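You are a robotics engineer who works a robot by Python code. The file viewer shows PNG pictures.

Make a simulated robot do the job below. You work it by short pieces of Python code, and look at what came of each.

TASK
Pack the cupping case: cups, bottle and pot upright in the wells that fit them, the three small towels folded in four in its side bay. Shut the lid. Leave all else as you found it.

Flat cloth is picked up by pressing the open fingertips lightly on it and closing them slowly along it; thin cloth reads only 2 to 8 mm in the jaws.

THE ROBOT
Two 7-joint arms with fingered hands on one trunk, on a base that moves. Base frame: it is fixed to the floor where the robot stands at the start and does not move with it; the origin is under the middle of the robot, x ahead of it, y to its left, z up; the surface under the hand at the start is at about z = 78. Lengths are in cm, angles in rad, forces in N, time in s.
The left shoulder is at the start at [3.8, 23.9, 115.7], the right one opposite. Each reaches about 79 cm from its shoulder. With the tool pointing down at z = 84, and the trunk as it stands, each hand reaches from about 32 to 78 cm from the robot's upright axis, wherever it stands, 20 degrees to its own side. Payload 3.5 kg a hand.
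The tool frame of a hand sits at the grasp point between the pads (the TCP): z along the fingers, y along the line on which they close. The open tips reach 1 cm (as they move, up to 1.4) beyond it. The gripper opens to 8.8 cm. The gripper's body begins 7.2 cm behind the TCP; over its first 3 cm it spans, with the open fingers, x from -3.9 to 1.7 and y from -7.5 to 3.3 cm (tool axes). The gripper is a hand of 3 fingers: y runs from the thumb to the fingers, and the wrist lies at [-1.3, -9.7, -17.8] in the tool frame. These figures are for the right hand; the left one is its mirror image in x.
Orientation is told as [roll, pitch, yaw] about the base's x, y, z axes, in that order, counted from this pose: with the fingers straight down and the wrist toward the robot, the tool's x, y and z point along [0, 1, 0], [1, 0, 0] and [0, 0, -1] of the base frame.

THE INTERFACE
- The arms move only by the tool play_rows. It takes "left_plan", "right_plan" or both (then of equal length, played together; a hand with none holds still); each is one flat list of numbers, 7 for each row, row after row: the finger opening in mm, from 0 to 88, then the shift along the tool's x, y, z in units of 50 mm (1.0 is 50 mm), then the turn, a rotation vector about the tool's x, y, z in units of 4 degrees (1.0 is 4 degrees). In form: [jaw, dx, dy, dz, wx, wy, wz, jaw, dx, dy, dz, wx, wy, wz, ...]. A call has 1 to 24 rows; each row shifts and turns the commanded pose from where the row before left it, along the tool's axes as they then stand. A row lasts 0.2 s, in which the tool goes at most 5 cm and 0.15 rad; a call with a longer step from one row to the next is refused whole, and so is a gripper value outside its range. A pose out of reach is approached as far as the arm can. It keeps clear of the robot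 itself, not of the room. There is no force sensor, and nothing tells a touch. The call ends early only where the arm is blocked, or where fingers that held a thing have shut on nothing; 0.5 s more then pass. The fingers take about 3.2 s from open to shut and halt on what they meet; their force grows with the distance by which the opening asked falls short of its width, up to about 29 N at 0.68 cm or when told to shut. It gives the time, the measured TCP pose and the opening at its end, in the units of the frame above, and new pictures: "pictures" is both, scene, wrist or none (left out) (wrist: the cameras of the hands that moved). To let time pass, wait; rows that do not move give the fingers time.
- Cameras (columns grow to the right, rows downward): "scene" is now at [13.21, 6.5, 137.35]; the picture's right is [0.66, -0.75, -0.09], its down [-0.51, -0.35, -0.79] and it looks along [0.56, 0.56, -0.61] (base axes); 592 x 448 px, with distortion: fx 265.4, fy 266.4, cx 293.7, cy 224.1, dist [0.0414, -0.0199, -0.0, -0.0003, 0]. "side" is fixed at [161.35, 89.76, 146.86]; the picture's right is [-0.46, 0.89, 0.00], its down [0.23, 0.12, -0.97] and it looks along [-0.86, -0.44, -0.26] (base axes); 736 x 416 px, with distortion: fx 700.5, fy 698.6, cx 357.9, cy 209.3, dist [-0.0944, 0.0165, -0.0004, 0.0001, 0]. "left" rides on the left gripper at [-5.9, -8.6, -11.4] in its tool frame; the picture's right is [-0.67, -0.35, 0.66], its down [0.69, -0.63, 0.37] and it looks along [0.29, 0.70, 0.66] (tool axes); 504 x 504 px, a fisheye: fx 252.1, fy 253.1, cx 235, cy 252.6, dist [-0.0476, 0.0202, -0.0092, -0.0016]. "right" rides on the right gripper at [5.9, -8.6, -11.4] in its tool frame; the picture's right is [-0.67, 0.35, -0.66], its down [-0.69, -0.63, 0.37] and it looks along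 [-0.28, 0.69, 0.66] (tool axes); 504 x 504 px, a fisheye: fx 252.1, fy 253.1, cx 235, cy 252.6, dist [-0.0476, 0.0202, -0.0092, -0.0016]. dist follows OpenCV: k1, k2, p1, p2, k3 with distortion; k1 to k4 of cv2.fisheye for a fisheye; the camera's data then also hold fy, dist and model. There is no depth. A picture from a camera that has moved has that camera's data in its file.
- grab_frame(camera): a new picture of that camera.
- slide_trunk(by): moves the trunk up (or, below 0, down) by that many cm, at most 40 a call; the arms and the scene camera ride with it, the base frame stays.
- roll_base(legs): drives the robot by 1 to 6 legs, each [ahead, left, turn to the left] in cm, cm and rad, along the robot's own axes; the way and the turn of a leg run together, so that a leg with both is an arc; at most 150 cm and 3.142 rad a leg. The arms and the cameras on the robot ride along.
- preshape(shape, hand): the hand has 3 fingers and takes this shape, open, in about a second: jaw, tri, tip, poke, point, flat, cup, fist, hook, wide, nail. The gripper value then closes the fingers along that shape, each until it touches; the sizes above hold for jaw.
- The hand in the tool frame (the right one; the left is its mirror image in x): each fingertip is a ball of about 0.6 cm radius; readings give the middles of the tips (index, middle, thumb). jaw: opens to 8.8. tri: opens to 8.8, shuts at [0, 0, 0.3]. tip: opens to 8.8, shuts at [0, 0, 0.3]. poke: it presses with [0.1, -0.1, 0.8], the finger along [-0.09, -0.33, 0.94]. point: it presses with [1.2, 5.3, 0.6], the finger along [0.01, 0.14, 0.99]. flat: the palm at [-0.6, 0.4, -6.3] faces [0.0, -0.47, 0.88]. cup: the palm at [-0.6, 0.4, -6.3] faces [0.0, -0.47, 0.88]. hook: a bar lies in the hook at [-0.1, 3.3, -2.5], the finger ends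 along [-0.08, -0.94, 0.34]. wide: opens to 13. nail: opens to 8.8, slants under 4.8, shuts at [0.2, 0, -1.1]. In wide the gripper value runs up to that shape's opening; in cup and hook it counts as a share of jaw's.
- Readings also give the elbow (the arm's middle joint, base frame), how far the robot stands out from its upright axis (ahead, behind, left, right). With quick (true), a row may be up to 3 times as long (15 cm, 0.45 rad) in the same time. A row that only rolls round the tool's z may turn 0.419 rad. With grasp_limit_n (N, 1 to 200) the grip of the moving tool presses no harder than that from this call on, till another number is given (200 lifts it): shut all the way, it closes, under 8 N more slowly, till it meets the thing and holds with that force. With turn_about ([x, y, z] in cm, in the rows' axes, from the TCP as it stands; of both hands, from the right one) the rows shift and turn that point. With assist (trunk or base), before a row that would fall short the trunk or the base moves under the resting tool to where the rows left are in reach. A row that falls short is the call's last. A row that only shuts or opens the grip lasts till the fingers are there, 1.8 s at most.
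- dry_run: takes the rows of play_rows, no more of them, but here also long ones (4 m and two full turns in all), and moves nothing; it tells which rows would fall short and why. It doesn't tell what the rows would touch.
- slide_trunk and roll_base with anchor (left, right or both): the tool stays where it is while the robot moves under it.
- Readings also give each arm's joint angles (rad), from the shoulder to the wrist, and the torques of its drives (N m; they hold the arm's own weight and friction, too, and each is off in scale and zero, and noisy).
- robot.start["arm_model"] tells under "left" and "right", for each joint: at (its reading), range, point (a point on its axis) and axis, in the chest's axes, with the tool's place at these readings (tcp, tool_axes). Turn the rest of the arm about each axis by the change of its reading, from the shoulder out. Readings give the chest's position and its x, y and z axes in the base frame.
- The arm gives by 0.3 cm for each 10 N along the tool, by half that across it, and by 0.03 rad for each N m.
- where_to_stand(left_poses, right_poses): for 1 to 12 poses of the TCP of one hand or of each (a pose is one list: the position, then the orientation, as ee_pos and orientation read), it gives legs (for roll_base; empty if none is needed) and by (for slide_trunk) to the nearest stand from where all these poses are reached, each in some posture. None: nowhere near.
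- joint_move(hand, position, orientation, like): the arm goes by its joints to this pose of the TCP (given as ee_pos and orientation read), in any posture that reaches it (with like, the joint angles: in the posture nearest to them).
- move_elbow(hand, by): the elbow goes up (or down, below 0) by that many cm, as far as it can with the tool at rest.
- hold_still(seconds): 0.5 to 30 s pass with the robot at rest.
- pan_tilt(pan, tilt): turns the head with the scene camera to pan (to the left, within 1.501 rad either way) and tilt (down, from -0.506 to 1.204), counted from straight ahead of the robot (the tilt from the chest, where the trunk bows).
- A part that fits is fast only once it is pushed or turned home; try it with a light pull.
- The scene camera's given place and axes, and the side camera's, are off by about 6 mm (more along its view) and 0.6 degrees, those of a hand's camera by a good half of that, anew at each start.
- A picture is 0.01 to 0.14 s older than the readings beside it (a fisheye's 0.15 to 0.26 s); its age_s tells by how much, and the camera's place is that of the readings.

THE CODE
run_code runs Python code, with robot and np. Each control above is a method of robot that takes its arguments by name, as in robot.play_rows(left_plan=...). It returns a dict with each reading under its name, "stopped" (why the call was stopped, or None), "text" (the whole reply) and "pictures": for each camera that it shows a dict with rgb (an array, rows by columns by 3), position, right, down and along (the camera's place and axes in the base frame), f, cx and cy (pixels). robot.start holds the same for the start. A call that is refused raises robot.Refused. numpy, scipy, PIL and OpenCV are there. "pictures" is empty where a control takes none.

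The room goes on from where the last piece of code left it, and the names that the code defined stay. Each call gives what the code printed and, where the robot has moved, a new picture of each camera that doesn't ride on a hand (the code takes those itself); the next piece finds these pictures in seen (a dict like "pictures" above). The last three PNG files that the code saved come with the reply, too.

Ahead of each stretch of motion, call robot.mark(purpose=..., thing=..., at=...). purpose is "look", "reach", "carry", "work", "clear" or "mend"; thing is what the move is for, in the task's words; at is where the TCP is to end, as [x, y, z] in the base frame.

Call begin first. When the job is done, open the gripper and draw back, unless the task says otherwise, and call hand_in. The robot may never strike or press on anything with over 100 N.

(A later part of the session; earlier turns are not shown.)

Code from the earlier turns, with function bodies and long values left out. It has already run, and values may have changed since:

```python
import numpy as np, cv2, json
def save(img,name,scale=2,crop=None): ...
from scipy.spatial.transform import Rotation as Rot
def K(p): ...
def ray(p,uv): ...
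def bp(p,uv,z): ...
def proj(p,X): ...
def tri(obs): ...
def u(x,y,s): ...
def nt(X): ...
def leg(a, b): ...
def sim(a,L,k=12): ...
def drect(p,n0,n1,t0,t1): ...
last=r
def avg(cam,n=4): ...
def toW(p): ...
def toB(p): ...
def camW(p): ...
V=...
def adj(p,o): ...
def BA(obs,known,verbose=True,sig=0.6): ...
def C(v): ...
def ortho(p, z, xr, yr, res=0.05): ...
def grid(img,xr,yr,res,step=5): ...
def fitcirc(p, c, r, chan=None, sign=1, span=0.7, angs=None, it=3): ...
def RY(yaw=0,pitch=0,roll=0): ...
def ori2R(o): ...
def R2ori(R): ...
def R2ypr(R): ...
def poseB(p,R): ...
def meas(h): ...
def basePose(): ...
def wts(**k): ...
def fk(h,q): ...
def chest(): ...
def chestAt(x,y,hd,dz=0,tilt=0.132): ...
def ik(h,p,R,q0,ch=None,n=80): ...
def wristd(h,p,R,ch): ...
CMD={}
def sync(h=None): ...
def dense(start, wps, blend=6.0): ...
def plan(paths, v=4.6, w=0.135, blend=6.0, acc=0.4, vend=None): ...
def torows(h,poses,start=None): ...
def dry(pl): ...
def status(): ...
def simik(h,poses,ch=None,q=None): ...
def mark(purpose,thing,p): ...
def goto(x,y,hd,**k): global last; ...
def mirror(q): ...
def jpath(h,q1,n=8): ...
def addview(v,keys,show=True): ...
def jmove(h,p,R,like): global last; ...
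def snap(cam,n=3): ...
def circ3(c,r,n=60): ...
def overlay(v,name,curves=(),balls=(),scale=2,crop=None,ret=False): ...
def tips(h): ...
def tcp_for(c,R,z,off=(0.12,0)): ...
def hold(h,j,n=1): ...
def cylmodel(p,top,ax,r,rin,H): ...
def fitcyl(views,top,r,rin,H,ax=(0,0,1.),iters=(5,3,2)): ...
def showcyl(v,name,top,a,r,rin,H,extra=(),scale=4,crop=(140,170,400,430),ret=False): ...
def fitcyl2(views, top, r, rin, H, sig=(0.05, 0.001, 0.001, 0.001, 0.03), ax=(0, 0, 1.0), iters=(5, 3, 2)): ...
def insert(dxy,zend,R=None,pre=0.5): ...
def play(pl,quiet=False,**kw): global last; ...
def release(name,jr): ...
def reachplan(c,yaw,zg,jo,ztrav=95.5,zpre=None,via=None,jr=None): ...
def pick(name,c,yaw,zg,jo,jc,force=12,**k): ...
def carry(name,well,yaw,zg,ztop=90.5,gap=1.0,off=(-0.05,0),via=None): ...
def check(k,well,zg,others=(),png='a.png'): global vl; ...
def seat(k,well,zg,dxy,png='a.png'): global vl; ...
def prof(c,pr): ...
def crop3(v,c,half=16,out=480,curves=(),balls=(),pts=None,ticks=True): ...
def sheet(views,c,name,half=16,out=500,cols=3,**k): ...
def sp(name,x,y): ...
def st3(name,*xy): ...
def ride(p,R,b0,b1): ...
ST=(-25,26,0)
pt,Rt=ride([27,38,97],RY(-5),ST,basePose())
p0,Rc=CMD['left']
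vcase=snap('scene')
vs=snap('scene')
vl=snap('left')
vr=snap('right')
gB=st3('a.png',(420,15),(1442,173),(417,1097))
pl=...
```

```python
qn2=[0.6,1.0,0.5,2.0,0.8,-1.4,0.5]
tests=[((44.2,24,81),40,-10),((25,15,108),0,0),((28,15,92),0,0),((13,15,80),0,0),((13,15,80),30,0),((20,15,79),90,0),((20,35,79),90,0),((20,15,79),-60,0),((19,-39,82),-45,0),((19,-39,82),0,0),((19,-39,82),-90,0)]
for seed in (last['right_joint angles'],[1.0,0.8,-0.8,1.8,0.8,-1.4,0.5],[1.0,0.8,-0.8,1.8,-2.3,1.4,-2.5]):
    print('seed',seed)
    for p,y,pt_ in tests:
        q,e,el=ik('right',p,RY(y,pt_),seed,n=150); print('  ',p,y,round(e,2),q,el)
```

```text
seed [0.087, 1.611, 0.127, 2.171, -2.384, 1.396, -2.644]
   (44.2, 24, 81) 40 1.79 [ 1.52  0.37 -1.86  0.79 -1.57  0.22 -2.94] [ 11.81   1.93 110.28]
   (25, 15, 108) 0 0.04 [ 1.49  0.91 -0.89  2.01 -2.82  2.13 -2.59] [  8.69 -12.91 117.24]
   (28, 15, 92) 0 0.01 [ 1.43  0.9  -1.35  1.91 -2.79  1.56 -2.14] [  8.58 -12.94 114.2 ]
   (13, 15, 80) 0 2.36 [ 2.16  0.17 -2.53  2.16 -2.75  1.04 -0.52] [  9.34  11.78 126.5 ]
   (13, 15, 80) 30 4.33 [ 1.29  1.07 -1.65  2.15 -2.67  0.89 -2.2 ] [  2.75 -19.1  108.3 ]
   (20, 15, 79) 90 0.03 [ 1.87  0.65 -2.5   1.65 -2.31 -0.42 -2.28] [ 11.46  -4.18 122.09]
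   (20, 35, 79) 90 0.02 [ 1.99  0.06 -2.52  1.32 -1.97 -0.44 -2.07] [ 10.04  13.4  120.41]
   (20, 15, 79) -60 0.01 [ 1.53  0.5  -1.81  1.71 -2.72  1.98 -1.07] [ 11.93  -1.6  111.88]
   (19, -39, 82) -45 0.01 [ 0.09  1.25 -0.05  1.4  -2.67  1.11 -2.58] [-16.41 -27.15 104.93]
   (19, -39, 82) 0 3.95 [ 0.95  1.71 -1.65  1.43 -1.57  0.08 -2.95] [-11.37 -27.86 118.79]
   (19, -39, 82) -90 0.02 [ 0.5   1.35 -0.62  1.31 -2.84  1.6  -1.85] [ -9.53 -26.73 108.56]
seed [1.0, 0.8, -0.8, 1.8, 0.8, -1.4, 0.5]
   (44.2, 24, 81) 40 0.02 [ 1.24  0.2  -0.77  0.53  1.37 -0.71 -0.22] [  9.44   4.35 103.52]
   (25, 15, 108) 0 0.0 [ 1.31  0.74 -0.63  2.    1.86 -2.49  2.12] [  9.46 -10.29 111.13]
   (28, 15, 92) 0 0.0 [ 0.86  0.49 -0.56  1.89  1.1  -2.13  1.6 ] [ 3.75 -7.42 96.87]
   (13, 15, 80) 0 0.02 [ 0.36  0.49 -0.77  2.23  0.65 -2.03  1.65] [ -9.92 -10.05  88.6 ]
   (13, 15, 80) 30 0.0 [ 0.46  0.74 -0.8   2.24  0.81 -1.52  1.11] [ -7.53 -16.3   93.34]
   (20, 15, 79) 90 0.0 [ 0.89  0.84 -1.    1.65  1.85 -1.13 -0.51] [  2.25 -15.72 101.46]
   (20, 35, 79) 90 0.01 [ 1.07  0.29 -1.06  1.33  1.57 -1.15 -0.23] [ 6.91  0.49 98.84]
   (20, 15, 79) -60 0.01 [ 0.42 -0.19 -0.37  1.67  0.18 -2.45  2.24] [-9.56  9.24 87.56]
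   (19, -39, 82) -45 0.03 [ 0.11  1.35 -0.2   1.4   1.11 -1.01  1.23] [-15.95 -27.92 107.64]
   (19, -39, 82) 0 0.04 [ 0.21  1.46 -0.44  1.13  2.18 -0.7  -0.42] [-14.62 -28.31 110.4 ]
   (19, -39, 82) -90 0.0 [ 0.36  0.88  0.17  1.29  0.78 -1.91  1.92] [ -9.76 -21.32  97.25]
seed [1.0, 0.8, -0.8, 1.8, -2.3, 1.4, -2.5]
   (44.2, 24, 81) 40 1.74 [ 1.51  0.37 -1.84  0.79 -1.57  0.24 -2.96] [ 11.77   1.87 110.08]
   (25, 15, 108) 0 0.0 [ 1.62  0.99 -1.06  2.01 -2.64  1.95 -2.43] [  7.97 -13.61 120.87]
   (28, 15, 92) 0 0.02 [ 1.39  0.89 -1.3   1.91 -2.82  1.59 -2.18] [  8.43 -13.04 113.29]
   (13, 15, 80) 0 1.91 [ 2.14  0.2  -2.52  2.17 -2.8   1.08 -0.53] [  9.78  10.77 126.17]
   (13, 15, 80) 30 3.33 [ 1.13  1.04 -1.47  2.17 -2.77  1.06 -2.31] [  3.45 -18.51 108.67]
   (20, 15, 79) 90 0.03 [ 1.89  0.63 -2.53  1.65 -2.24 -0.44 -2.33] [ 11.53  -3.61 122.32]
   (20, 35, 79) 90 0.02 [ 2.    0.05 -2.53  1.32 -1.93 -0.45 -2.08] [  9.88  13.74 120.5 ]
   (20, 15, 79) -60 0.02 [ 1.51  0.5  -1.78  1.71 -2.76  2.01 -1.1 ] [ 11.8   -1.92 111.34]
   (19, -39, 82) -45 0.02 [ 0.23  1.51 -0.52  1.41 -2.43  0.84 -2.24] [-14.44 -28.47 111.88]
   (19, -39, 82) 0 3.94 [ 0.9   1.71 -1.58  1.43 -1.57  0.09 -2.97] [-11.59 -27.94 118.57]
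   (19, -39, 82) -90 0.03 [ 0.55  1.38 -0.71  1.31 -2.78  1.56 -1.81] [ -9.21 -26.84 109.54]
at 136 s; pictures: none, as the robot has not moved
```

```python
def jpath(h,q1,n=10,q0=None):
    q0=np.array(last[h+'_joint angles']) if q0 is None else q0; cp,cR=chest(); sx=1 if h=='right' else -1
    for s in np.linspace(0,1,n+1):
        t,Rt,pts,_=fk(h,q0+(q1-q0)*s); P=cR@t+cp; Rw=cR@Rt; print('  ',P,'z-axis',Rw[:,2],'cam',P+Rw@[5.9*sx,-8.6,-11.4],'wrist',cR@pts[5]+cp,'elbow',cR@pts[3]+cp)
RB=RY(42,-8)
q1,e,el=ik('right',(40,19.5,92),RB,[1.24,0.3,-0.9,0.9,1.37,-0.9,0.0],n=150); print(q1,e); jpath('right',q1)
q1b,e,el=ik('right',(30,12,96),RY(30),[1.2,0.6,-0.9,1.6,1.37,-1.3,0.5],n=150); print(q1b,e); jpath('right',q1b)
```

```text
[ 1.21  0.59 -0.84  1.23  1.4  -1.06  0.31] 0.008355729872985657
   [ 18.56 -14.42  99.98] z-axis [ 0.  0. -1.] cam [ 11.06  -7.19 111.4 ] wrist [  8.79 -14.1  117.77] elbow [-15.85 -28.8  116.24]
   [ 20.82  -7.46 100.66] z-axis [ 0.02  0.55 -0.84] cam [ 14.24  -6.75 114.62] wrist [ 10.85 -15.64 116.34] elbow [-14.59 -28.61 113.21]
   [ 23.91  -2.08 104.88] z-axis [ 0.09  0.92 -0.39] cam [ 18.07  -8.57 117.63] wrist [ 13.2  -16.33 114.58] elbow [-12.74 -27.96 110.4 ]
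   [ 27.94   0.07 110.51] z-axis [0.22 0.96 0.17] cam [ 22.42 -11.98 118.45] wrist [ 15.83 -16.07 112.69] elbow [-10.38 -26.83 107.94]
   [ 32.9   -0.83 114.72] z-axis [0.42 0.68 0.6 ] cam [ 26.86 -14.99 116.  ] wrist [ 18.68 -14.78 110.86] elbow [ -7.62 -25.24 105.93]
   [ 38.41  -2.88 115.45] z-axis [0.66 0.24 0.71] cam [ 30.67 -15.44 110.84] wrist [ 21.61 -12.46 109.29] elbow [ -4.6  -23.17 104.45]
   [ 43.54  -3.62 112.28] z-axis [ 0.87 -0.14  0.47] cam [ 33.06 -12.24 104.89] wrist [ 24.48  -9.17 108.1 ] elbow [ -1.46 -20.66 103.57]
   [ 47.01  -1.34 106.44] z-axis [ 0.95 -0.31  0.01] cam [ 33.58  -5.9  100.3 ] wrist [ 27.08  -5.06 107.4 ] elbow [  1.63 -17.74 103.31]
   [47.69  4.15 99.97] z-axis [ 0.83 -0.26 -0.49] cam [32.47  2.04 98.4 ] wrist [ 29.26  -0.27 107.22] elbow [  4.54 -14.47 103.66]
   [45.19 11.66 94.78] z-axis [ 0.53 -0.08 -0.85] cam [30.5  10.   99.28] wrist [ 30.88   4.98 107.52] elbow [  7.11 -10.89 104.58]
   [39.99 19.5  92.  ] z-axis [ 0.1   0.09 -0.99] cam [ 28.53  17.13 102.09] wrist [ 31.86  10.48 108.26] elbow [  9.23  -7.08 105.99]
[ 1.11  0.93 -0.81  1.82  1.45 -1.44  0.93] 0.01297363153067808
   [ 18.56 -14.42  99.98] z-axis [ 0.  0. -1.] cam [ 11.06  -7.19 111.4 ] wrist [  8.79 -14.1  117.77] elbow [-15.85 -28.8  116.24]
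   [ 20.01  -5.85 101.3 ] z-axis [ 0.02  0.55 -0.83] cam [ 13.2   -5.3  115.16] wrist [  9.95 -14.25 116.8 ] elbow [-14.76 -28.68 114.2 ]
   [ 21.74   0.73 106.36] z-axis [ 0.07  0.92 -0.37] cam [ 15.97  -6.05 118.99] wrist [ 11.32 -13.9  115.81] elbow [-13.29 -28.31 112.31]
   [ 24.31   3.61 112.97] z-axis [0.19 0.96 0.2 ] cam [ 19.36  -8.84 120.66] wrist [ 12.85 -13.03 114.87] elbow [-11.49 -27.7  110.62]
   [ 28.01   2.93 118.18] z-axis [0.4  0.67 0.62] cam [ 22.84 -11.61 118.92] wrist [ 14.49 -11.62 114.06] elbow [ -9.4  -26.83 109.21]
   [ 32.49   0.55 119.77] z-axis [0.67 0.23 0.7 ] cam [ 25.46 -12.13 114.41] wrist [ 16.16  -9.7  113.44] elbow [ -7.1  -25.7  108.11]
   [ 36.67  -1.11 117.2 ] z-axis [ 0.9  -0.14  0.42] cam [ 26.4   -9.44 109.21] wrist [ 17.79  -7.29 113.04] elbow [ -4.65 -24.31 107.38]
   [ 39.14  -0.41 111.63] z-axis [ 0.95 -0.3  -0.07] cam [ 25.49  -4.23 105.48] wrist [ 19.29  -4.44 112.89] elbow [ -2.13 -22.67 107.02]
   [ 38.83   2.82 105.09] z-axis [ 0.78 -0.25 -0.57] cam [ 23.43   1.94 104.3 ] wrist [ 20.58  -1.22 112.98] elbow [  0.4  -20.79 107.06]
   [35.54  7.46 99.5 ] z-axis [ 0.43 -0.11 -0.9 ] cam [ 21.24   7.78 105.33] wrist [ 21.57   2.31 113.29] elbow [  2.84 -18.69 107.5 ]
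   [29.99 12.   96.  ] z-axis [ 0.  0. -1.] cam [ 19.58  12.81 107.39] wrist [ 22.22   6.05 113.78] elbow [  5.13 -16.39 108.33]
at 136 s; pictures: none, as the robot has not moved
```

```python
def handpts(P,Rw,h,op=8.8):
    sx=1 if h=='right' else -1
    L=np.array([[0,op/2+1.5,0.5],[0,-op/2-1.5,0.5],[0,6,-5],[0,-5.5,-5],[5.9*sx,-8.6,-11.4],[7.5*sx,-9.5,-11.4],[0,-2,-9],[-1.3*sx,-9.7,-17.8]])
    return P+L@Rw.T
def dlid(p):
    x0=32.5+0.16*(np.clip(p[2],86,118)-86); return np.linalg.norm([max(x0-p[0],0,p[0]-x0-6),max(-50-p[1],0,p[1]+4),max(86-p[2],0,p[2]-118)])
def dcase(p): return np.linalg.norm([max(5-p[0],0,p[0]-33),max(-50-p[1],0,p[1]+4),max(0,p[2]-90.5)])
def jclear(h,q0,q1,other):
    cp,cR=chest(); m=[99,99,99]
    for s in np.linspace(0,1,25):
        t,Rt,pts,_=fk(h,q0+(q1-q0)*s); H=handpts(cR@t+cp,cR@Rt,h,5)
        m=np.minimum(m,[min(dlid(p) for p in H),min(dcase(p) for p in H),np.linalg.norm(H[:,None]-other[None],axis=2).min()])
    return m
LH=handpts(*CMD['left'],'left',5.5)
for stp in ([18.75,-14.2,99.9],(19,-4,100),(20,2,100),(20,6,100)):
    q0,e0,_=ik('right',stp,RY(-5),last['right_joint angles'])
    for tp,R in (((40,19.5,92),RB),((33,18,94),RY(35)),((26,16,96),RY(30))):
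        q1,e,el=ik('right',tp,R,[1.2,0.6,-0.9,1.4,1.37,-1.2,0.4],n=150); print(stp,tp,round(e0,2),round(e,2),jclear('right',q0,q1,LH))
```

```text
[18.75, -14.2, 99.9] (40, 19.5, 92) 0.0 0.02 [ 0.    6.8  17.89]
[18.75, -14.2, 99.9] (33, 18, 94) 0.0 0.0 [ 0.    8.86 13.31]
[18.75, -14.2, 99.9] (26, 16, 96) 0.0 0.01 [ 3.34  8.9  13.46]
(19, -4, 100) (40, 19.5, 92) 0.01 0.02 [ 2.37  8.81 16.85]
(19, -4, 100) (33, 18, 94) 0.01 0.0 [ 7.24  9.   13.31]
(19, -4, 100) (26, 16, 96) 0.01 0.01 [10.57  9.   11.97]
(20, 2, 100) (40, 19.5, 92) 0.0 0.02 [ 9.56 10.62  9.09]
(20, 2, 100) (33, 18, 94) 0.0 0.0 [11.03 10.62  6.76]
(20, 2, 100) (26, 16, 96) 0.0 0.01 [11.03 10.62  5.65]
(20, 6, 100) (40, 19.5, 92) 0.01 0.02 [13.37 13.19  5.18]
(20, 6, 100) (33, 18, 94) 0.01 0.0 [13.47 13.19  2.57]
(20, 6, 100) (26, 16, 96) 0.01 0.01 [13.47 13.19  3.62]
at 136 s; pictures: none, as the robot has not moved
```

```python
RB=RY(50,-10); gp=np.array([44.55,24.05,80.6]); pre=gp-8*RB[:,2]
mark('reach','green towel',gp)
pl=plan({'right':[((20,1,100),RY(-5),70)]}); 
if 'every row' in dry(pl)['text']:
    play(pl)
    q1,e,el=ik('right',pre,RB,[1.2,0.5,-0.9,1.1,1.37,-1.0,0.1],n=150); print(q1,e,jclear('right',np.array(last['right_joint angles']),q1,LH))
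    jmove('right',pre,RB,q1)
    robot.grab_frame(camera='right'); vr=snap('right'); vl=snap('left'); vs=snap('scene')
    sheet([vr,vl,vs,'sd'],gp,'a.png',8,out=600,cols=2,balls=[(gp+0.3*RB[:,2],0.3),(gB,0.2)])
```

```text
dry: 6 rows every row is in reach
right fingertips at the last pose, as now bent (base frame): [[64.1, 26.6, 99.9], [63.6, 27.9, 99.8], [73.3, 30.3, 100.0]]
right [ 19.94   1.29 100.09] [-5.33  0.   -0.29] open 6.75 err [-0.06  0.29  0.09] 0.44 q [ 0.98  1.36 -0.68  2.34 -2.72  1.82 -2.44] t 137.5
[ 1.28  0.37 -0.8   0.77  1.6  -0.94 -0.23] 0.023050871840383944 [ 7.3  10.32 11.77]
left [26.71 37.97 96.99] [-4.99 -0.   -0.11] open 5.38 err [ 0.02  0.36 -0.06] 0.34 q [ 1.34  0.97 -1.1   2.01  1.4  -1.68  1.76] elbow [  6.33  66.79 113.81]
right [43.72 22.99 88.54] [ 49.79 -10.03  -0.  ] open 6.94 err [0.06 0.01 0.06] 0.21 q [ 1.26  0.38 -0.77  0.81  1.57 -0.96 -0.21] elbow [ 10.3   -0.04 105.8 ]
t 142.8 stopped None
at 143 s; pictures: scene, side, a.png
```

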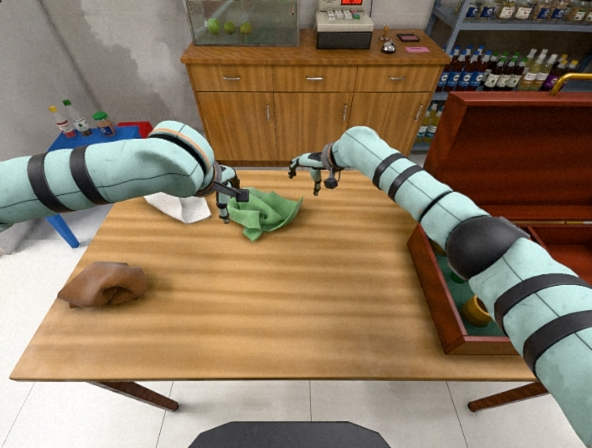

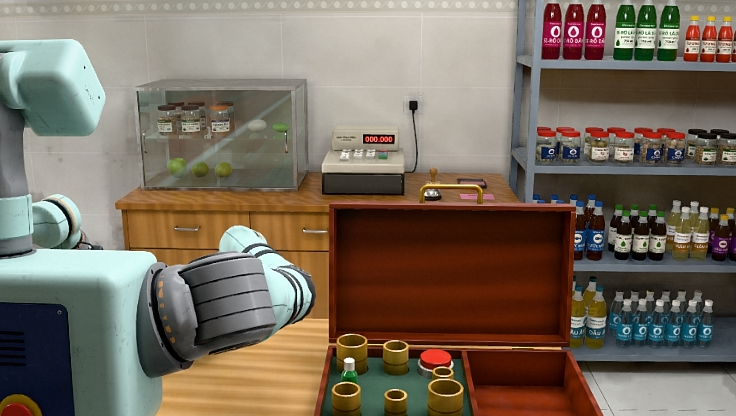

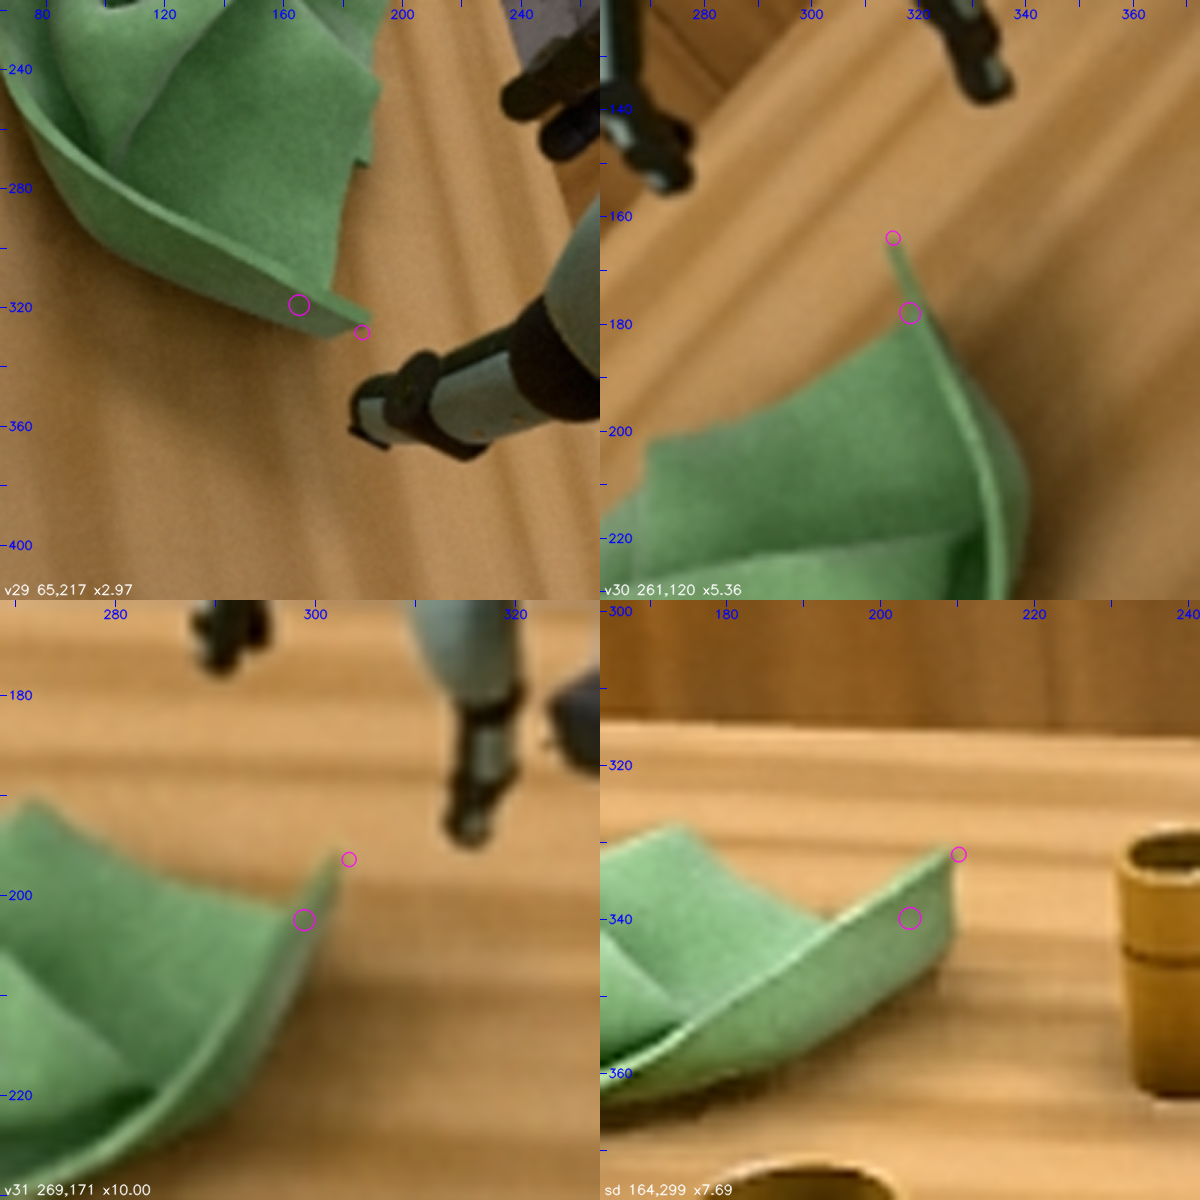

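```python
sync('left')
gp=np.array([44.65,24.3,80.6])
pl=plan({'right':[(gp-3*RB[:,2],RB,40),(gp,RB,34)]},v=3.5)
if 'every row' in dry(pl)['text']:
    pl['right']+=[(gp,RB,0)]
    play(pl,grasp_limit_n=200); print(last['right_fingertips'])
    robot.grab_frame(camera='right'); vr=snap('right'); vl=snap('left')
    sheet([vr,vl],gp,'a.png',7,out=700,cols=2)
```

```text
dry: 8 rows right hand would fall short: row 7, 8 (row 7: the arm is stretched; short by 0.7 cm and 0.0 rad; the last pose is in reach with the trunk moved by -10.0 cm; with assist the robot looks for a place from which the rows are in reach)
right fingertips at the last pose, as now bent (base frame): [[54.6, -6.4, 81.0], [53.2, -6.0, 81.0], [56.3, 1.5, 79.6]]
at 143 s; pictures: scene, side
```

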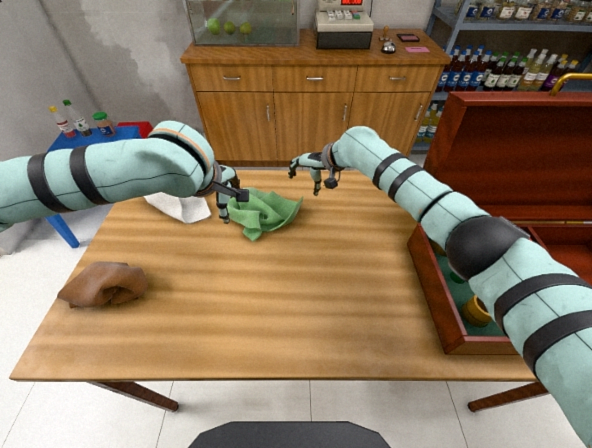

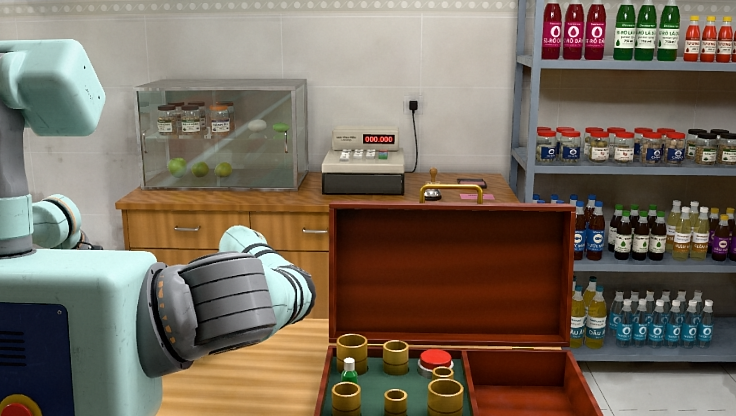

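```python
for RB in (RY(45,-16,-6),RY(42,-20,-8),RY(38,-22,-8)):
    pl=plan({'right':[(gp-3*RB[:,2],RB,40),(gp,RB,32)]},v=3.5); print(RB[:,2])
    if 'every row' in dry(pl)['text']:
        pl['right']+=[(gp,RB,0)]
        play(pl,grasp_limit_n=200); print(last['right_fingertips'])
        robot.grab_frame(camera='right'); vr=snap('right'); vl=snap('left')
        sheet([vr,vl],gp,'a.png',7,out=700,cols=2); break
```

```text
[ 0.27  0.12 -0.96]
dry: 9 rows every row is in reach
right fingertips at the last pose, as now bent (base frame): [[54.2, -6.2, 81.4], [52.9, -5.7, 81.5], [56.6, 1.3, 79.2]]
right [44.69 24.26 80.57] [ 45.09 -15.99  -6.07] open 0.0 err [ 0.04 -0.04 -0.03] 0.1 q [ 1.16  0.26 -0.82  0.68  1.32 -0.56 -0.31] t 146.8
[[0.67, 0.17, 0.35], [-0.87, 0.25, 0.36], [-0.21, -0.85, 0.43]]
at 147 s; pictures: scene, side, a.png
```

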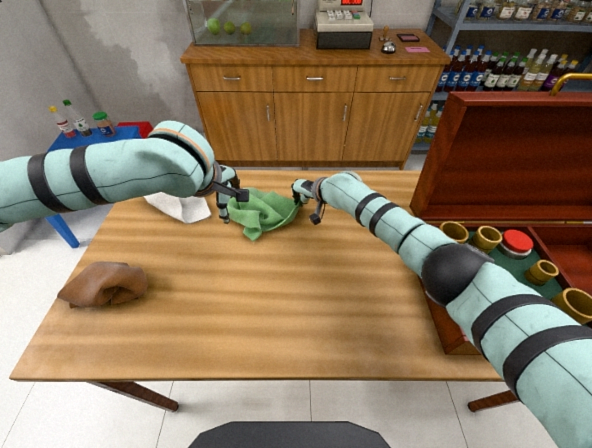

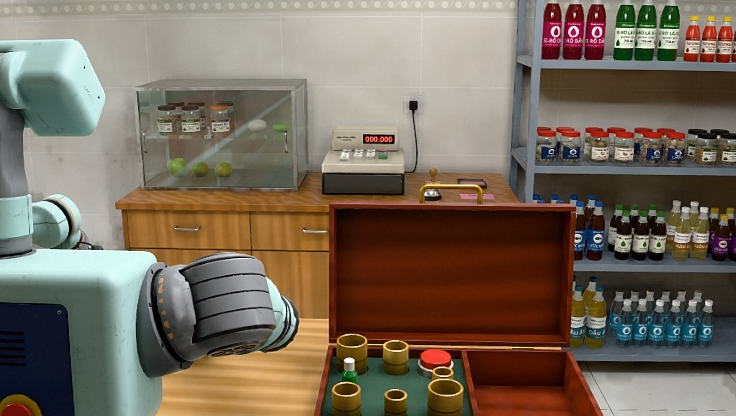

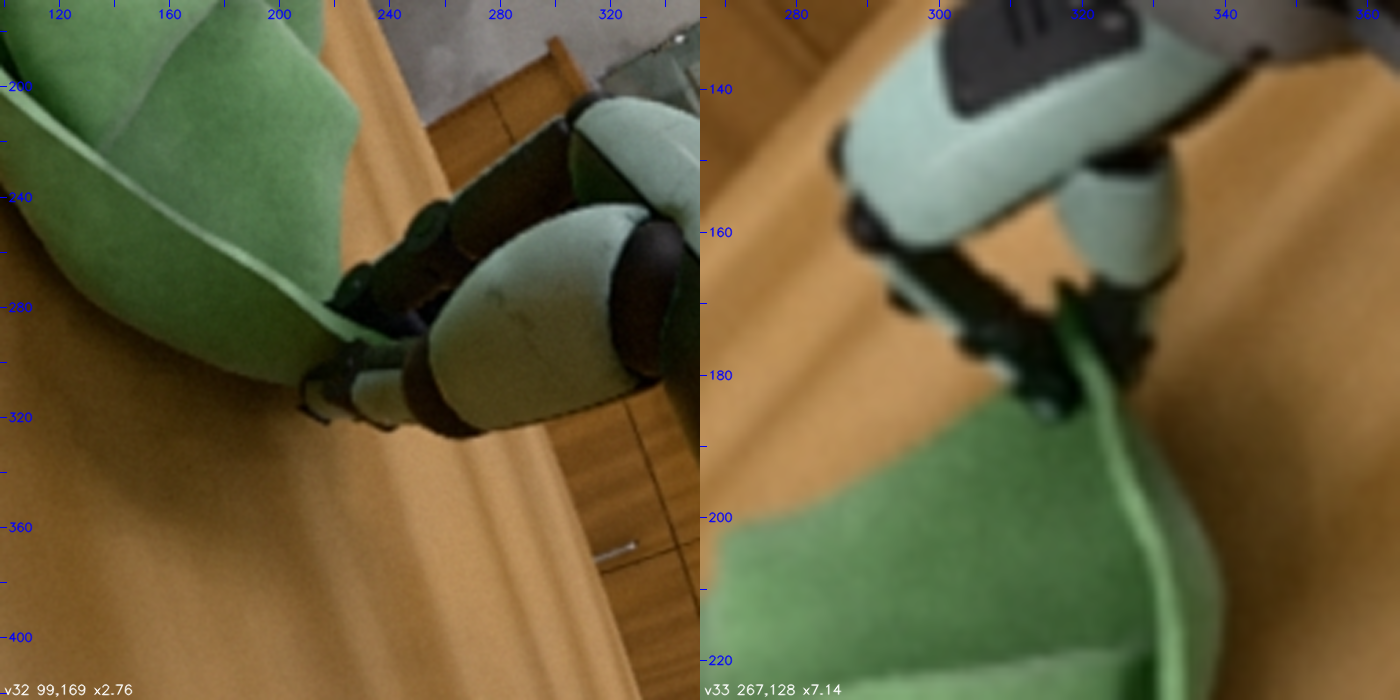

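```python
mark('work','green towel',[26,15,112])
pl=plan({'right':[((40,22,92),RY(30,-10),0),((27,15,112),RY(0),0)],'left':[((24,43,98),RY(-3,0,-20),55),((25,41,96),RY(0,0,-50),55)]},v=3.5)
if 'every row' in dry(pl)['text']:
    play(pl); last=robot.hold_still(seconds=0.5)
    vr=snap('right'); vl=snap('left'); vs=snap('scene'); vd=snap('side')
    sheet([vr,vl,vs,vd],(27,17,96),'a.png',20,out=700,cols=2)
```

```text
dry: 12 rows every row is in reach
left fingertips at the last pose, as now bent (base frame): [[76.6, -10.3, 96.1], [76.9, -11.2, 95.1], [83.0, -8.0, 95.9]]
right fingertips at the last pose, as now bent (base frame): [[67.7, 12.7, 111.7], [67.1, 14.1, 111.6], [68.3, 13.8, 111.6]]
right [ 26.94  15.01 112.03] [-0.17  0.11 -0.  ] open 0.0 err [-0.06  0.01  0.03] 0.21 q [ 1.55  0.9  -0.83  1.9   1.87 -2.18  1.96] t 150.3
left [24.95 40.89 96.04] [  0.11   0.   -49.9 ] open 5.38 err [-0.05 -0.11  0.04] 0.15 q [ 0.74  1.23 -0.74  2.05  1.29 -0.61  1.45] t 150.3
at 154 s; pictures: scene, side, a.png
```

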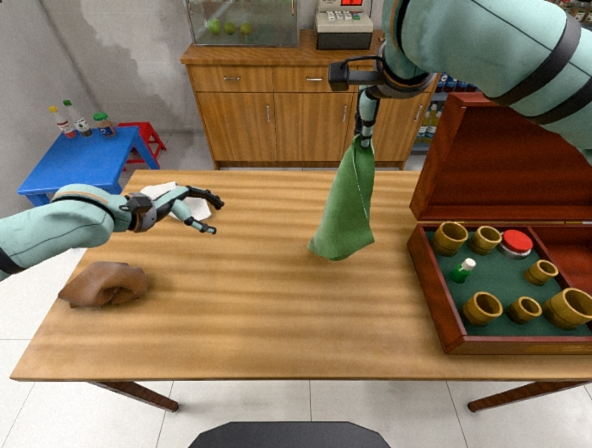

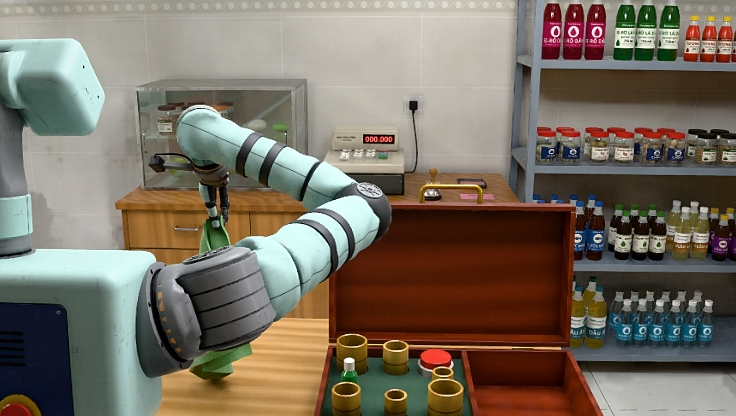

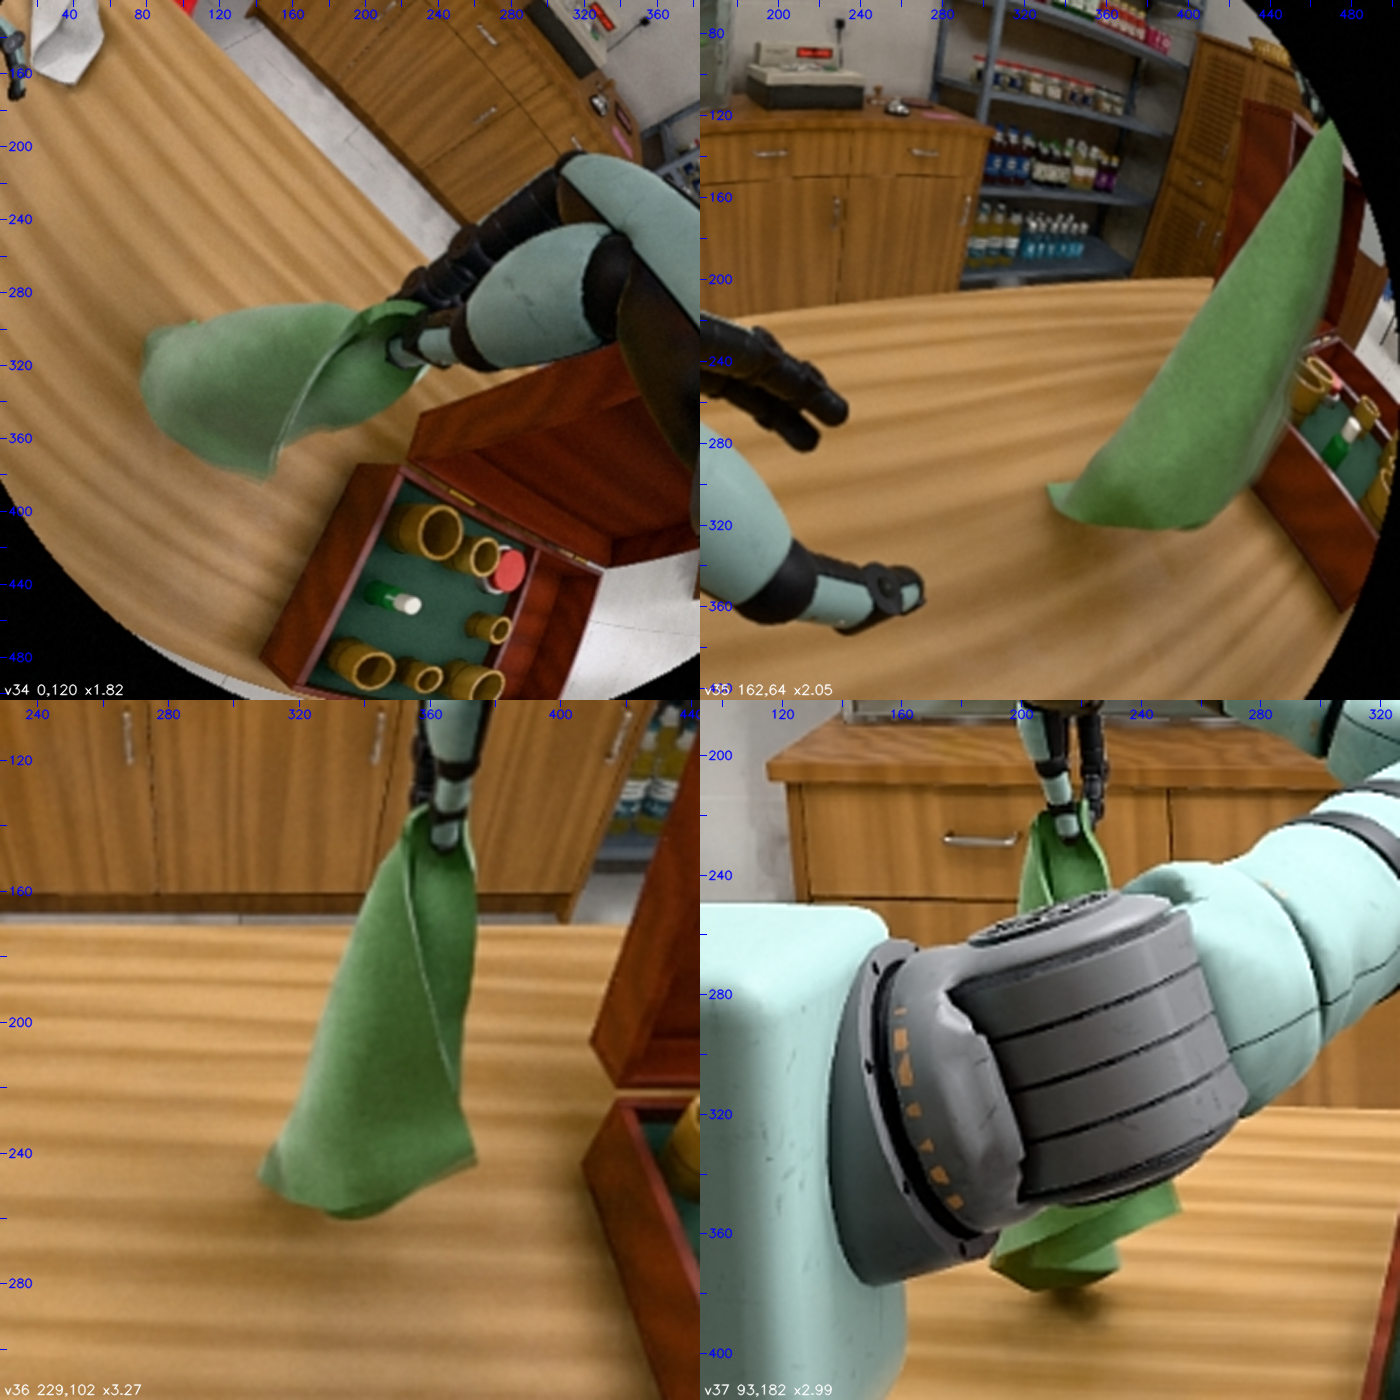

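```python
last=robot.hold_still(seconds=2)
def snaps(n=1):
    global vr,vl,vs,vd
    vr=snap('right',n); vl=snap('left',n); vs=snap('scene',n); vd=snap('side',n); return [vr,vl,vs,vd]
sheet(snaps(),(27,17,92),'a.png',16,out=700,cols=2)
```

```text
at 156 s; pictures: scene, side, a.png
```

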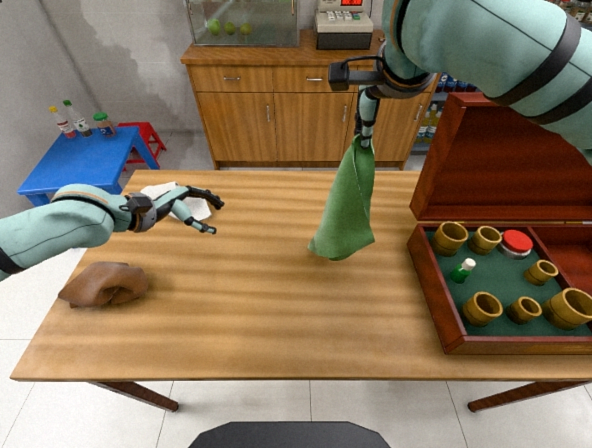

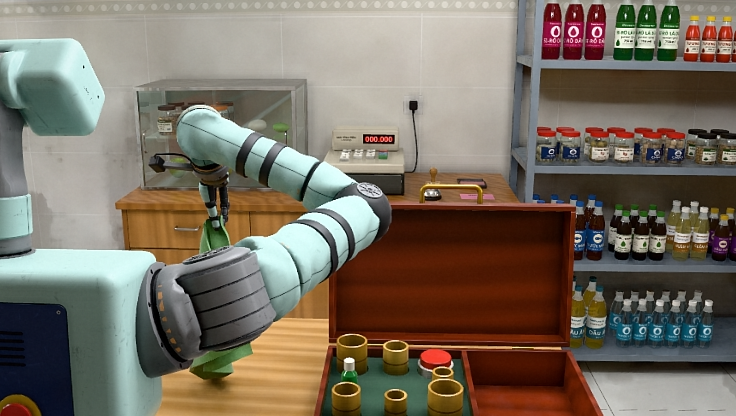

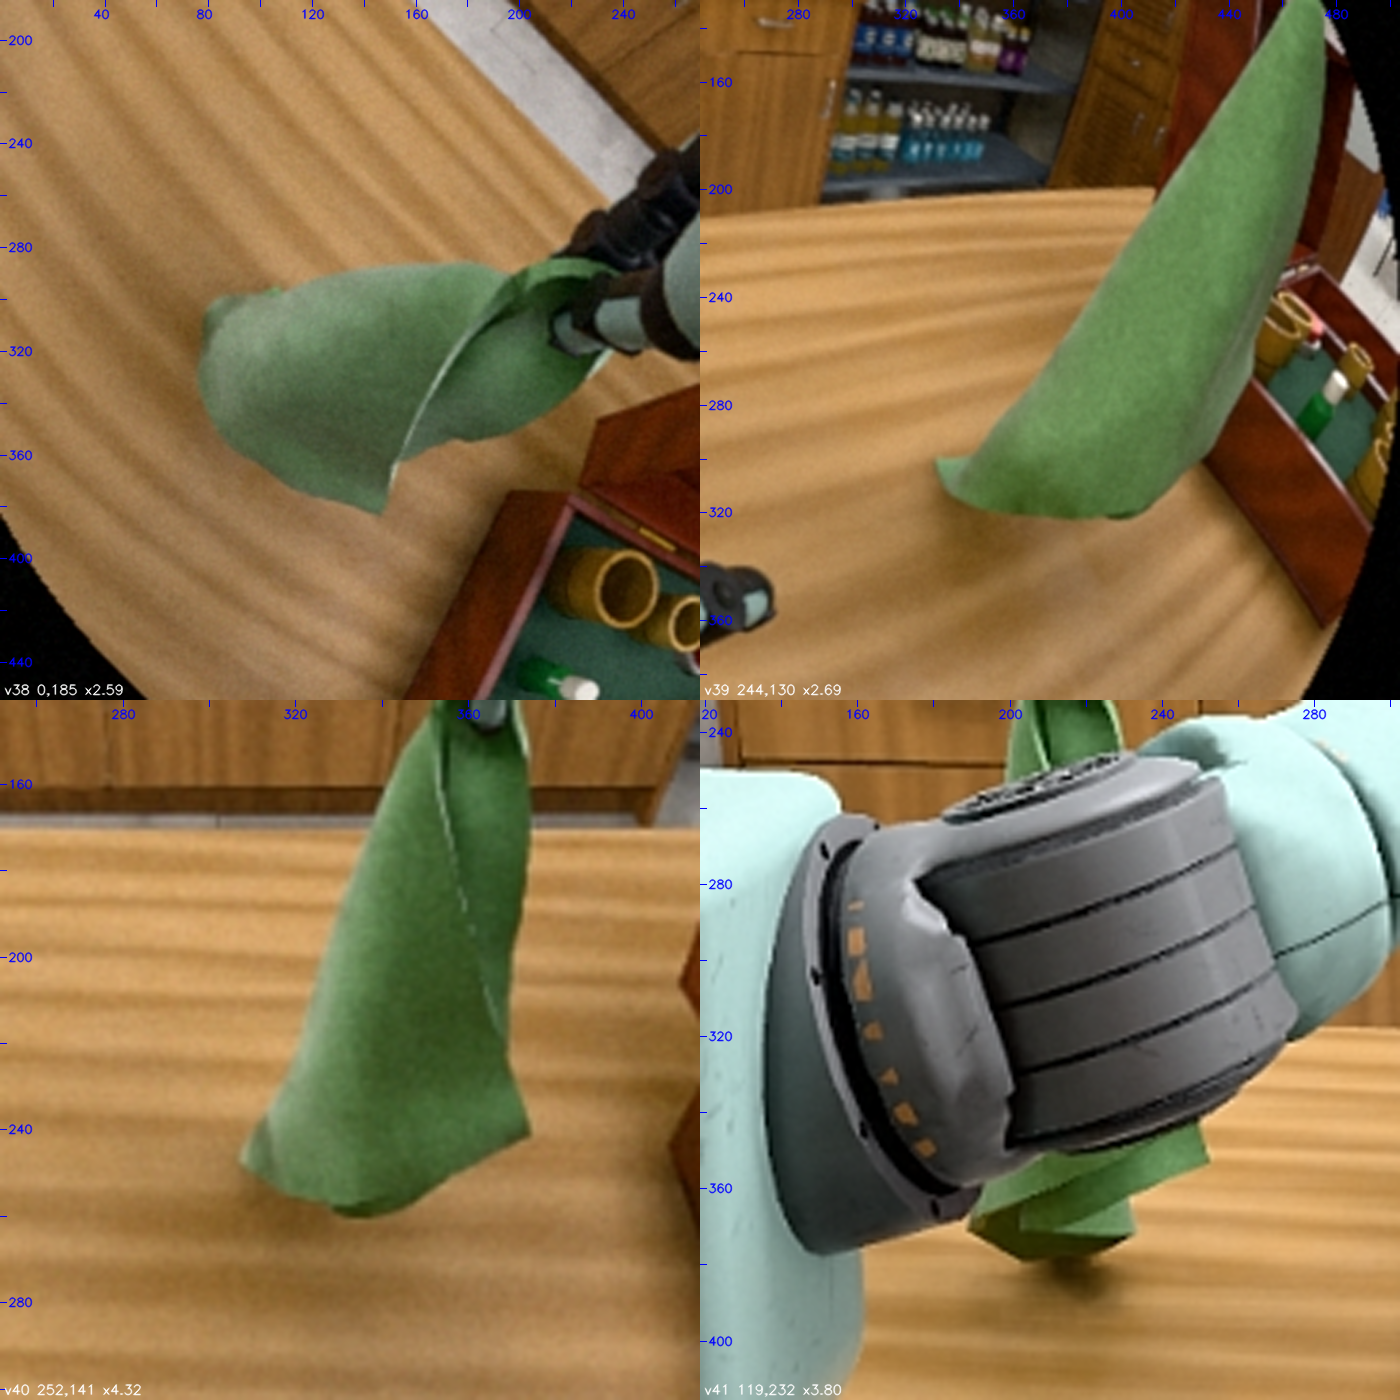

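```python
print('A',end=' '); gA=st3('a.png',(381,514),(531,1134),(1209,1160))
print('D?',end=' '); st3('a.png',(936,458),(240,1161),(968,1228))
print('bottom edge',end=' '); st3('a.png',(300,490),(440,1180),(1115,1203))
print('bottom edge2',end=' '); st3('a.png',(210,425),(365,1217),(1025,1228),(1125,518))
print('side edge',end=' '); st3('a.png',(402,447),(505,1035))
print('side edge',end=' '); st3('a.png',(455,345),(445,800))
```

```text
A [23.34  8.43 89.31] [0.35, 0.73, 0.64]
D? [29.88 22.44 81.13] [1.55, 1.36, 0.5]
bottom edge [21.93 12.63 87.54] [0.47, 0.62, 0.62]
bottom edge2 [21.67 17.23 85.63] [0.74, 1.0, 0.18, 0.18]
side edge [25.65 10.77 95.  ] [0.27, 0.27]
side edge [ 25.35  15.83 108.52] [0.07, 0.07]
at 156 s; pictures: none, as the robot has not moved
```

```python
def unit(v): v=np.array(v,float); return v/np.linalg.norm(v)
def frame(z,y):
    z=unit(z); y=unit(np.array(y,float)-z*(np.dot(y,z))); return np.stack([np.cross(y,z),y,z],1)
def Rz(d): return Rot.from_euler('z',d,degrees=True).as_matrix()
pB0=CMD['right'][0].copy(); e1=unit([-1.4,4.2,-1.8]); e2=unit([1.7,2.1,5.7]); nout=-unit(np.cross(e1,e2))
for ang,pB in ((140,(22,16,112)),(150,(22,16,112)),(125,(22,16,112))):
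    Q=Rz(ang); Ap=np.array(pB)+Q@(gA+1.5*e1+1.5*e2-pB0); RA=frame(Q@(0.95*e1-0.3*e2),Q@nout)
    print(ang,Ap,RA[:,2],RA[:,1],R2ypr(RA))
    pl=plan({'right':[((pB0+pB)/2,RY(ang/2),0),(pB,RY(ang),0)],'left':[(CMD['left'][0]+[2,-1,0],CMD['left'][1],55),(Ap-11*RA[:,2],RA,55)]},w=0.145)
    dry(pl); print(simik('right',pl['right'])); print(simik('left',pl['left']+[(Ap,RA)]))
```

```text
140 [27.89 17.27 90.1 ] [-0.19 -0.77 -0.61] [ 0.82 -0.47  0.34] [-29.94 -19.7  -49.66]
dry: 20 rows right hand would fall short: row 18, 19 (row 18: joint 5 at its end (1 is at the shoulder); short by 0.3 cm and 0.122 rad; another posture of the arm reaches the last pose; with assist the robot looks for a place from which the rows are in reach)
left fingertips at the last pose, as now bent (base frame): [[66.2, 3.4, 98.0], [65.7, 2.5, 97.1], [72.4, 2.3, 95.5]]
right fingertips at the last pose, as now bent (base frame): [[72.9, 14.9, 111.7], [72.5, 13.4, 111.6], [71.9, 14.3, 111.6]]
(array([ 1.51,  0.83, -0.79,  1.45,  2.79, -2.13, -0.54]), np.float64(4.479660104219636), array([1.44, 1.08, 1.76, 0.61, 0.07, 0.46, 1.11]), array([ 10.48,  -8.34, 113.81]))
(array([ 0.94,  0.47, -0.89,  1.4 ,  1.79, -0.5 ,  0.17]), np.float64(0.04895319190849919), array([1.89, 0.87, 1.68, 0.49, 0.86, 2.18, 1.56]), array([ 4.57, 57.12, 97.97]))
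150 [27.58 18.27 90.1 ] [-0.05 -0.79 -0.61] [ 0.89 -0.32  0.34] [-19.94 -19.7  -49.66]
dry: 21 rows right hand would fall short: row 17, 18, 19, 20 (row 17: joint 5 at its end (1 is at the shoulder); short by 0.2 cm and 0.07 rad; another posture of the arm reaches the last pose; with assist the robot looks for a place from which the rows are in reach)
left fingertips at the last pose, as now bent (base frame): [[68.3, 2.5, 98.0], [67.9, 1.5, 97.1], [74.5, 2.4, 95.5]]
right fingertips at the last pose, as now bent (base frame): [[72.8, 15.0, 111.7], [72.7, 13.4, 111.6], [71.9, 14.2, 111.6]]
(array([ 1.55,  0.84, -0.86,  1.44,  2.81, -2.14, -0.69]), np.float64(5.867850031736418), array([1.42, 1.08, 1.7 , 0.61, 0.05, 0.44, 1.12]), array([ 10.54,  -8.4 , 114.77]))
(array([ 0.91,  0.54, -0.95,  1.57,  1.07, -0.36,  0.88]), np.float64(0.037915851982764905), array([1.89, 0.94, 1.62, 0.49, 1.43, 2.21, 1.56]), array([ 3.6 , 59.27, 97.78]))
125 [28.02 15.7  90.1 ] [-0.38 -0.69 -0.61] [ 0.67 -0.66  0.34] [-44.94 -19.7  -49.66]
dry: 18 rows every row is in reach
left fingertips at the last pose, as now bent (base frame): [[63.5, 5.4, 98.0], [62.8, 4.7, 97.1], [69.2, 2.7, 95.5]]
right fingertips at the last pose, as now bent (base frame): [[73.1, 14.9, 111.7], [72.3, 13.4, 111.6], [71.9, 14.5, 111.6]]
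(array([ 1.45,  0.77, -0.64,  1.46,  2.79, -2.23, -0.22]), np.float64(1.2475975896583333), array([1.44, 1.09, 1.76, 0.6 , 0.07, 0.47, 1.11]), array([ 10.21,  -9.35, 115.46]))
(array([ 1.02,  0.3 , -0.75,  1.07,  2.21, -0.94, -0.18]), np.float64(0.03809117221435178), array([1.85, 0.7 , 1.71, 0.49, 0.49, 1.71, 1.57]), array([ 6.14, 51.89, 98.58]))
at 156 s; pictures: scene, side
```

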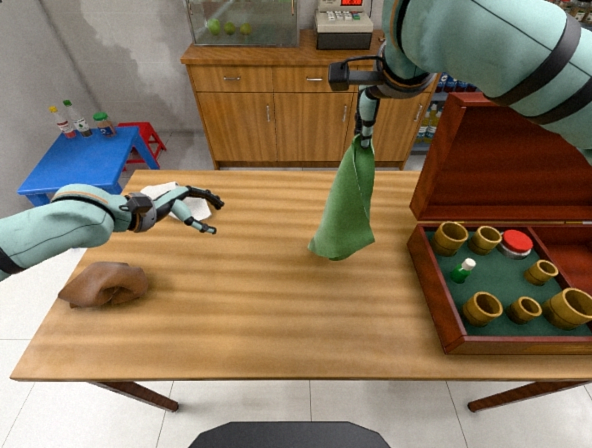

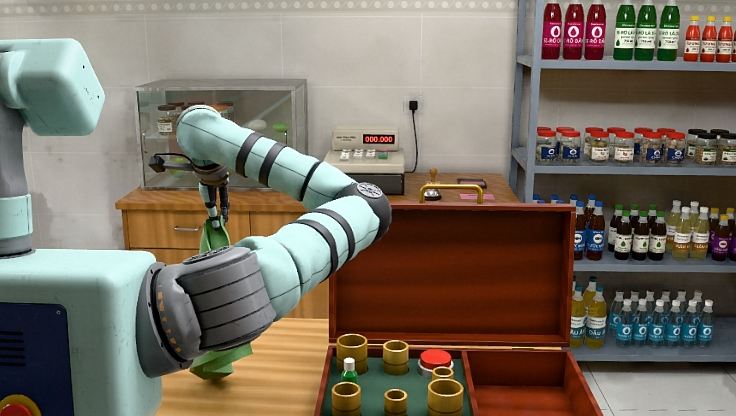

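```python
ang=125; pB=np.array([21,20,112.])
Q=Rz(ang); Ap=pB+Q@(gA+1.5*e1+1.5*e2-pB0); RA=frame(Q@(0.95*e1-0.3*e2),Q@nout)
pl=plan({'right':[((pB0+pB)/2,RY(ang/2),0),(pB,RY(ang),0)],'left':[(CMD['left'][0]+[2,-1,0],CMD['left'][1],55),(Ap-11*RA[:,2],RA,55)]},w=0.145)
if 'every row' in dry(pl)['text']:
    mark('reach','green towel',Ap)
    play(pl); last=robot.hold_still(seconds=1.0)
    Ac=pB+Q@(gA-pB0)
    sheet(snaps(),Ap,'a.png',14,out=700,cols=2,balls=[(Ac,0.3),(Ap,0.3)])
```

```text
dry: 18 rows every row is in reach
left fingertips at the last pose, as now bent (base frame): [[66.1, 2.2, 98.0], [65.3, 1.4, 97.1], [71.7, -0.5, 95.5]]
right fingertips at the last pose, as now bent (base frame): [[75.5, 11.6, 111.7], [74.8, 10.2, 111.6], [74.4, 11.2, 111.6]]
right [ 21.06  20.03 112.01] [125.02  -0.11   0.11] open 0.0 err [0.06 0.03 0.01] 0.16 q [ 1.45  0.59 -0.53  1.42  2.82 -2.41 -0.  ] t 160.8
left [31.26 27.2  96.74] [-44.88 -19.48 -49.62] open 5.38 err [ 0.02 -0.12 -0.07] 0.23 q [ 1.04  0.56 -0.64  1.17  2.39 -1.17 -0.06] t 160.8
at 162 s; pictures: scene, side, a.png
```

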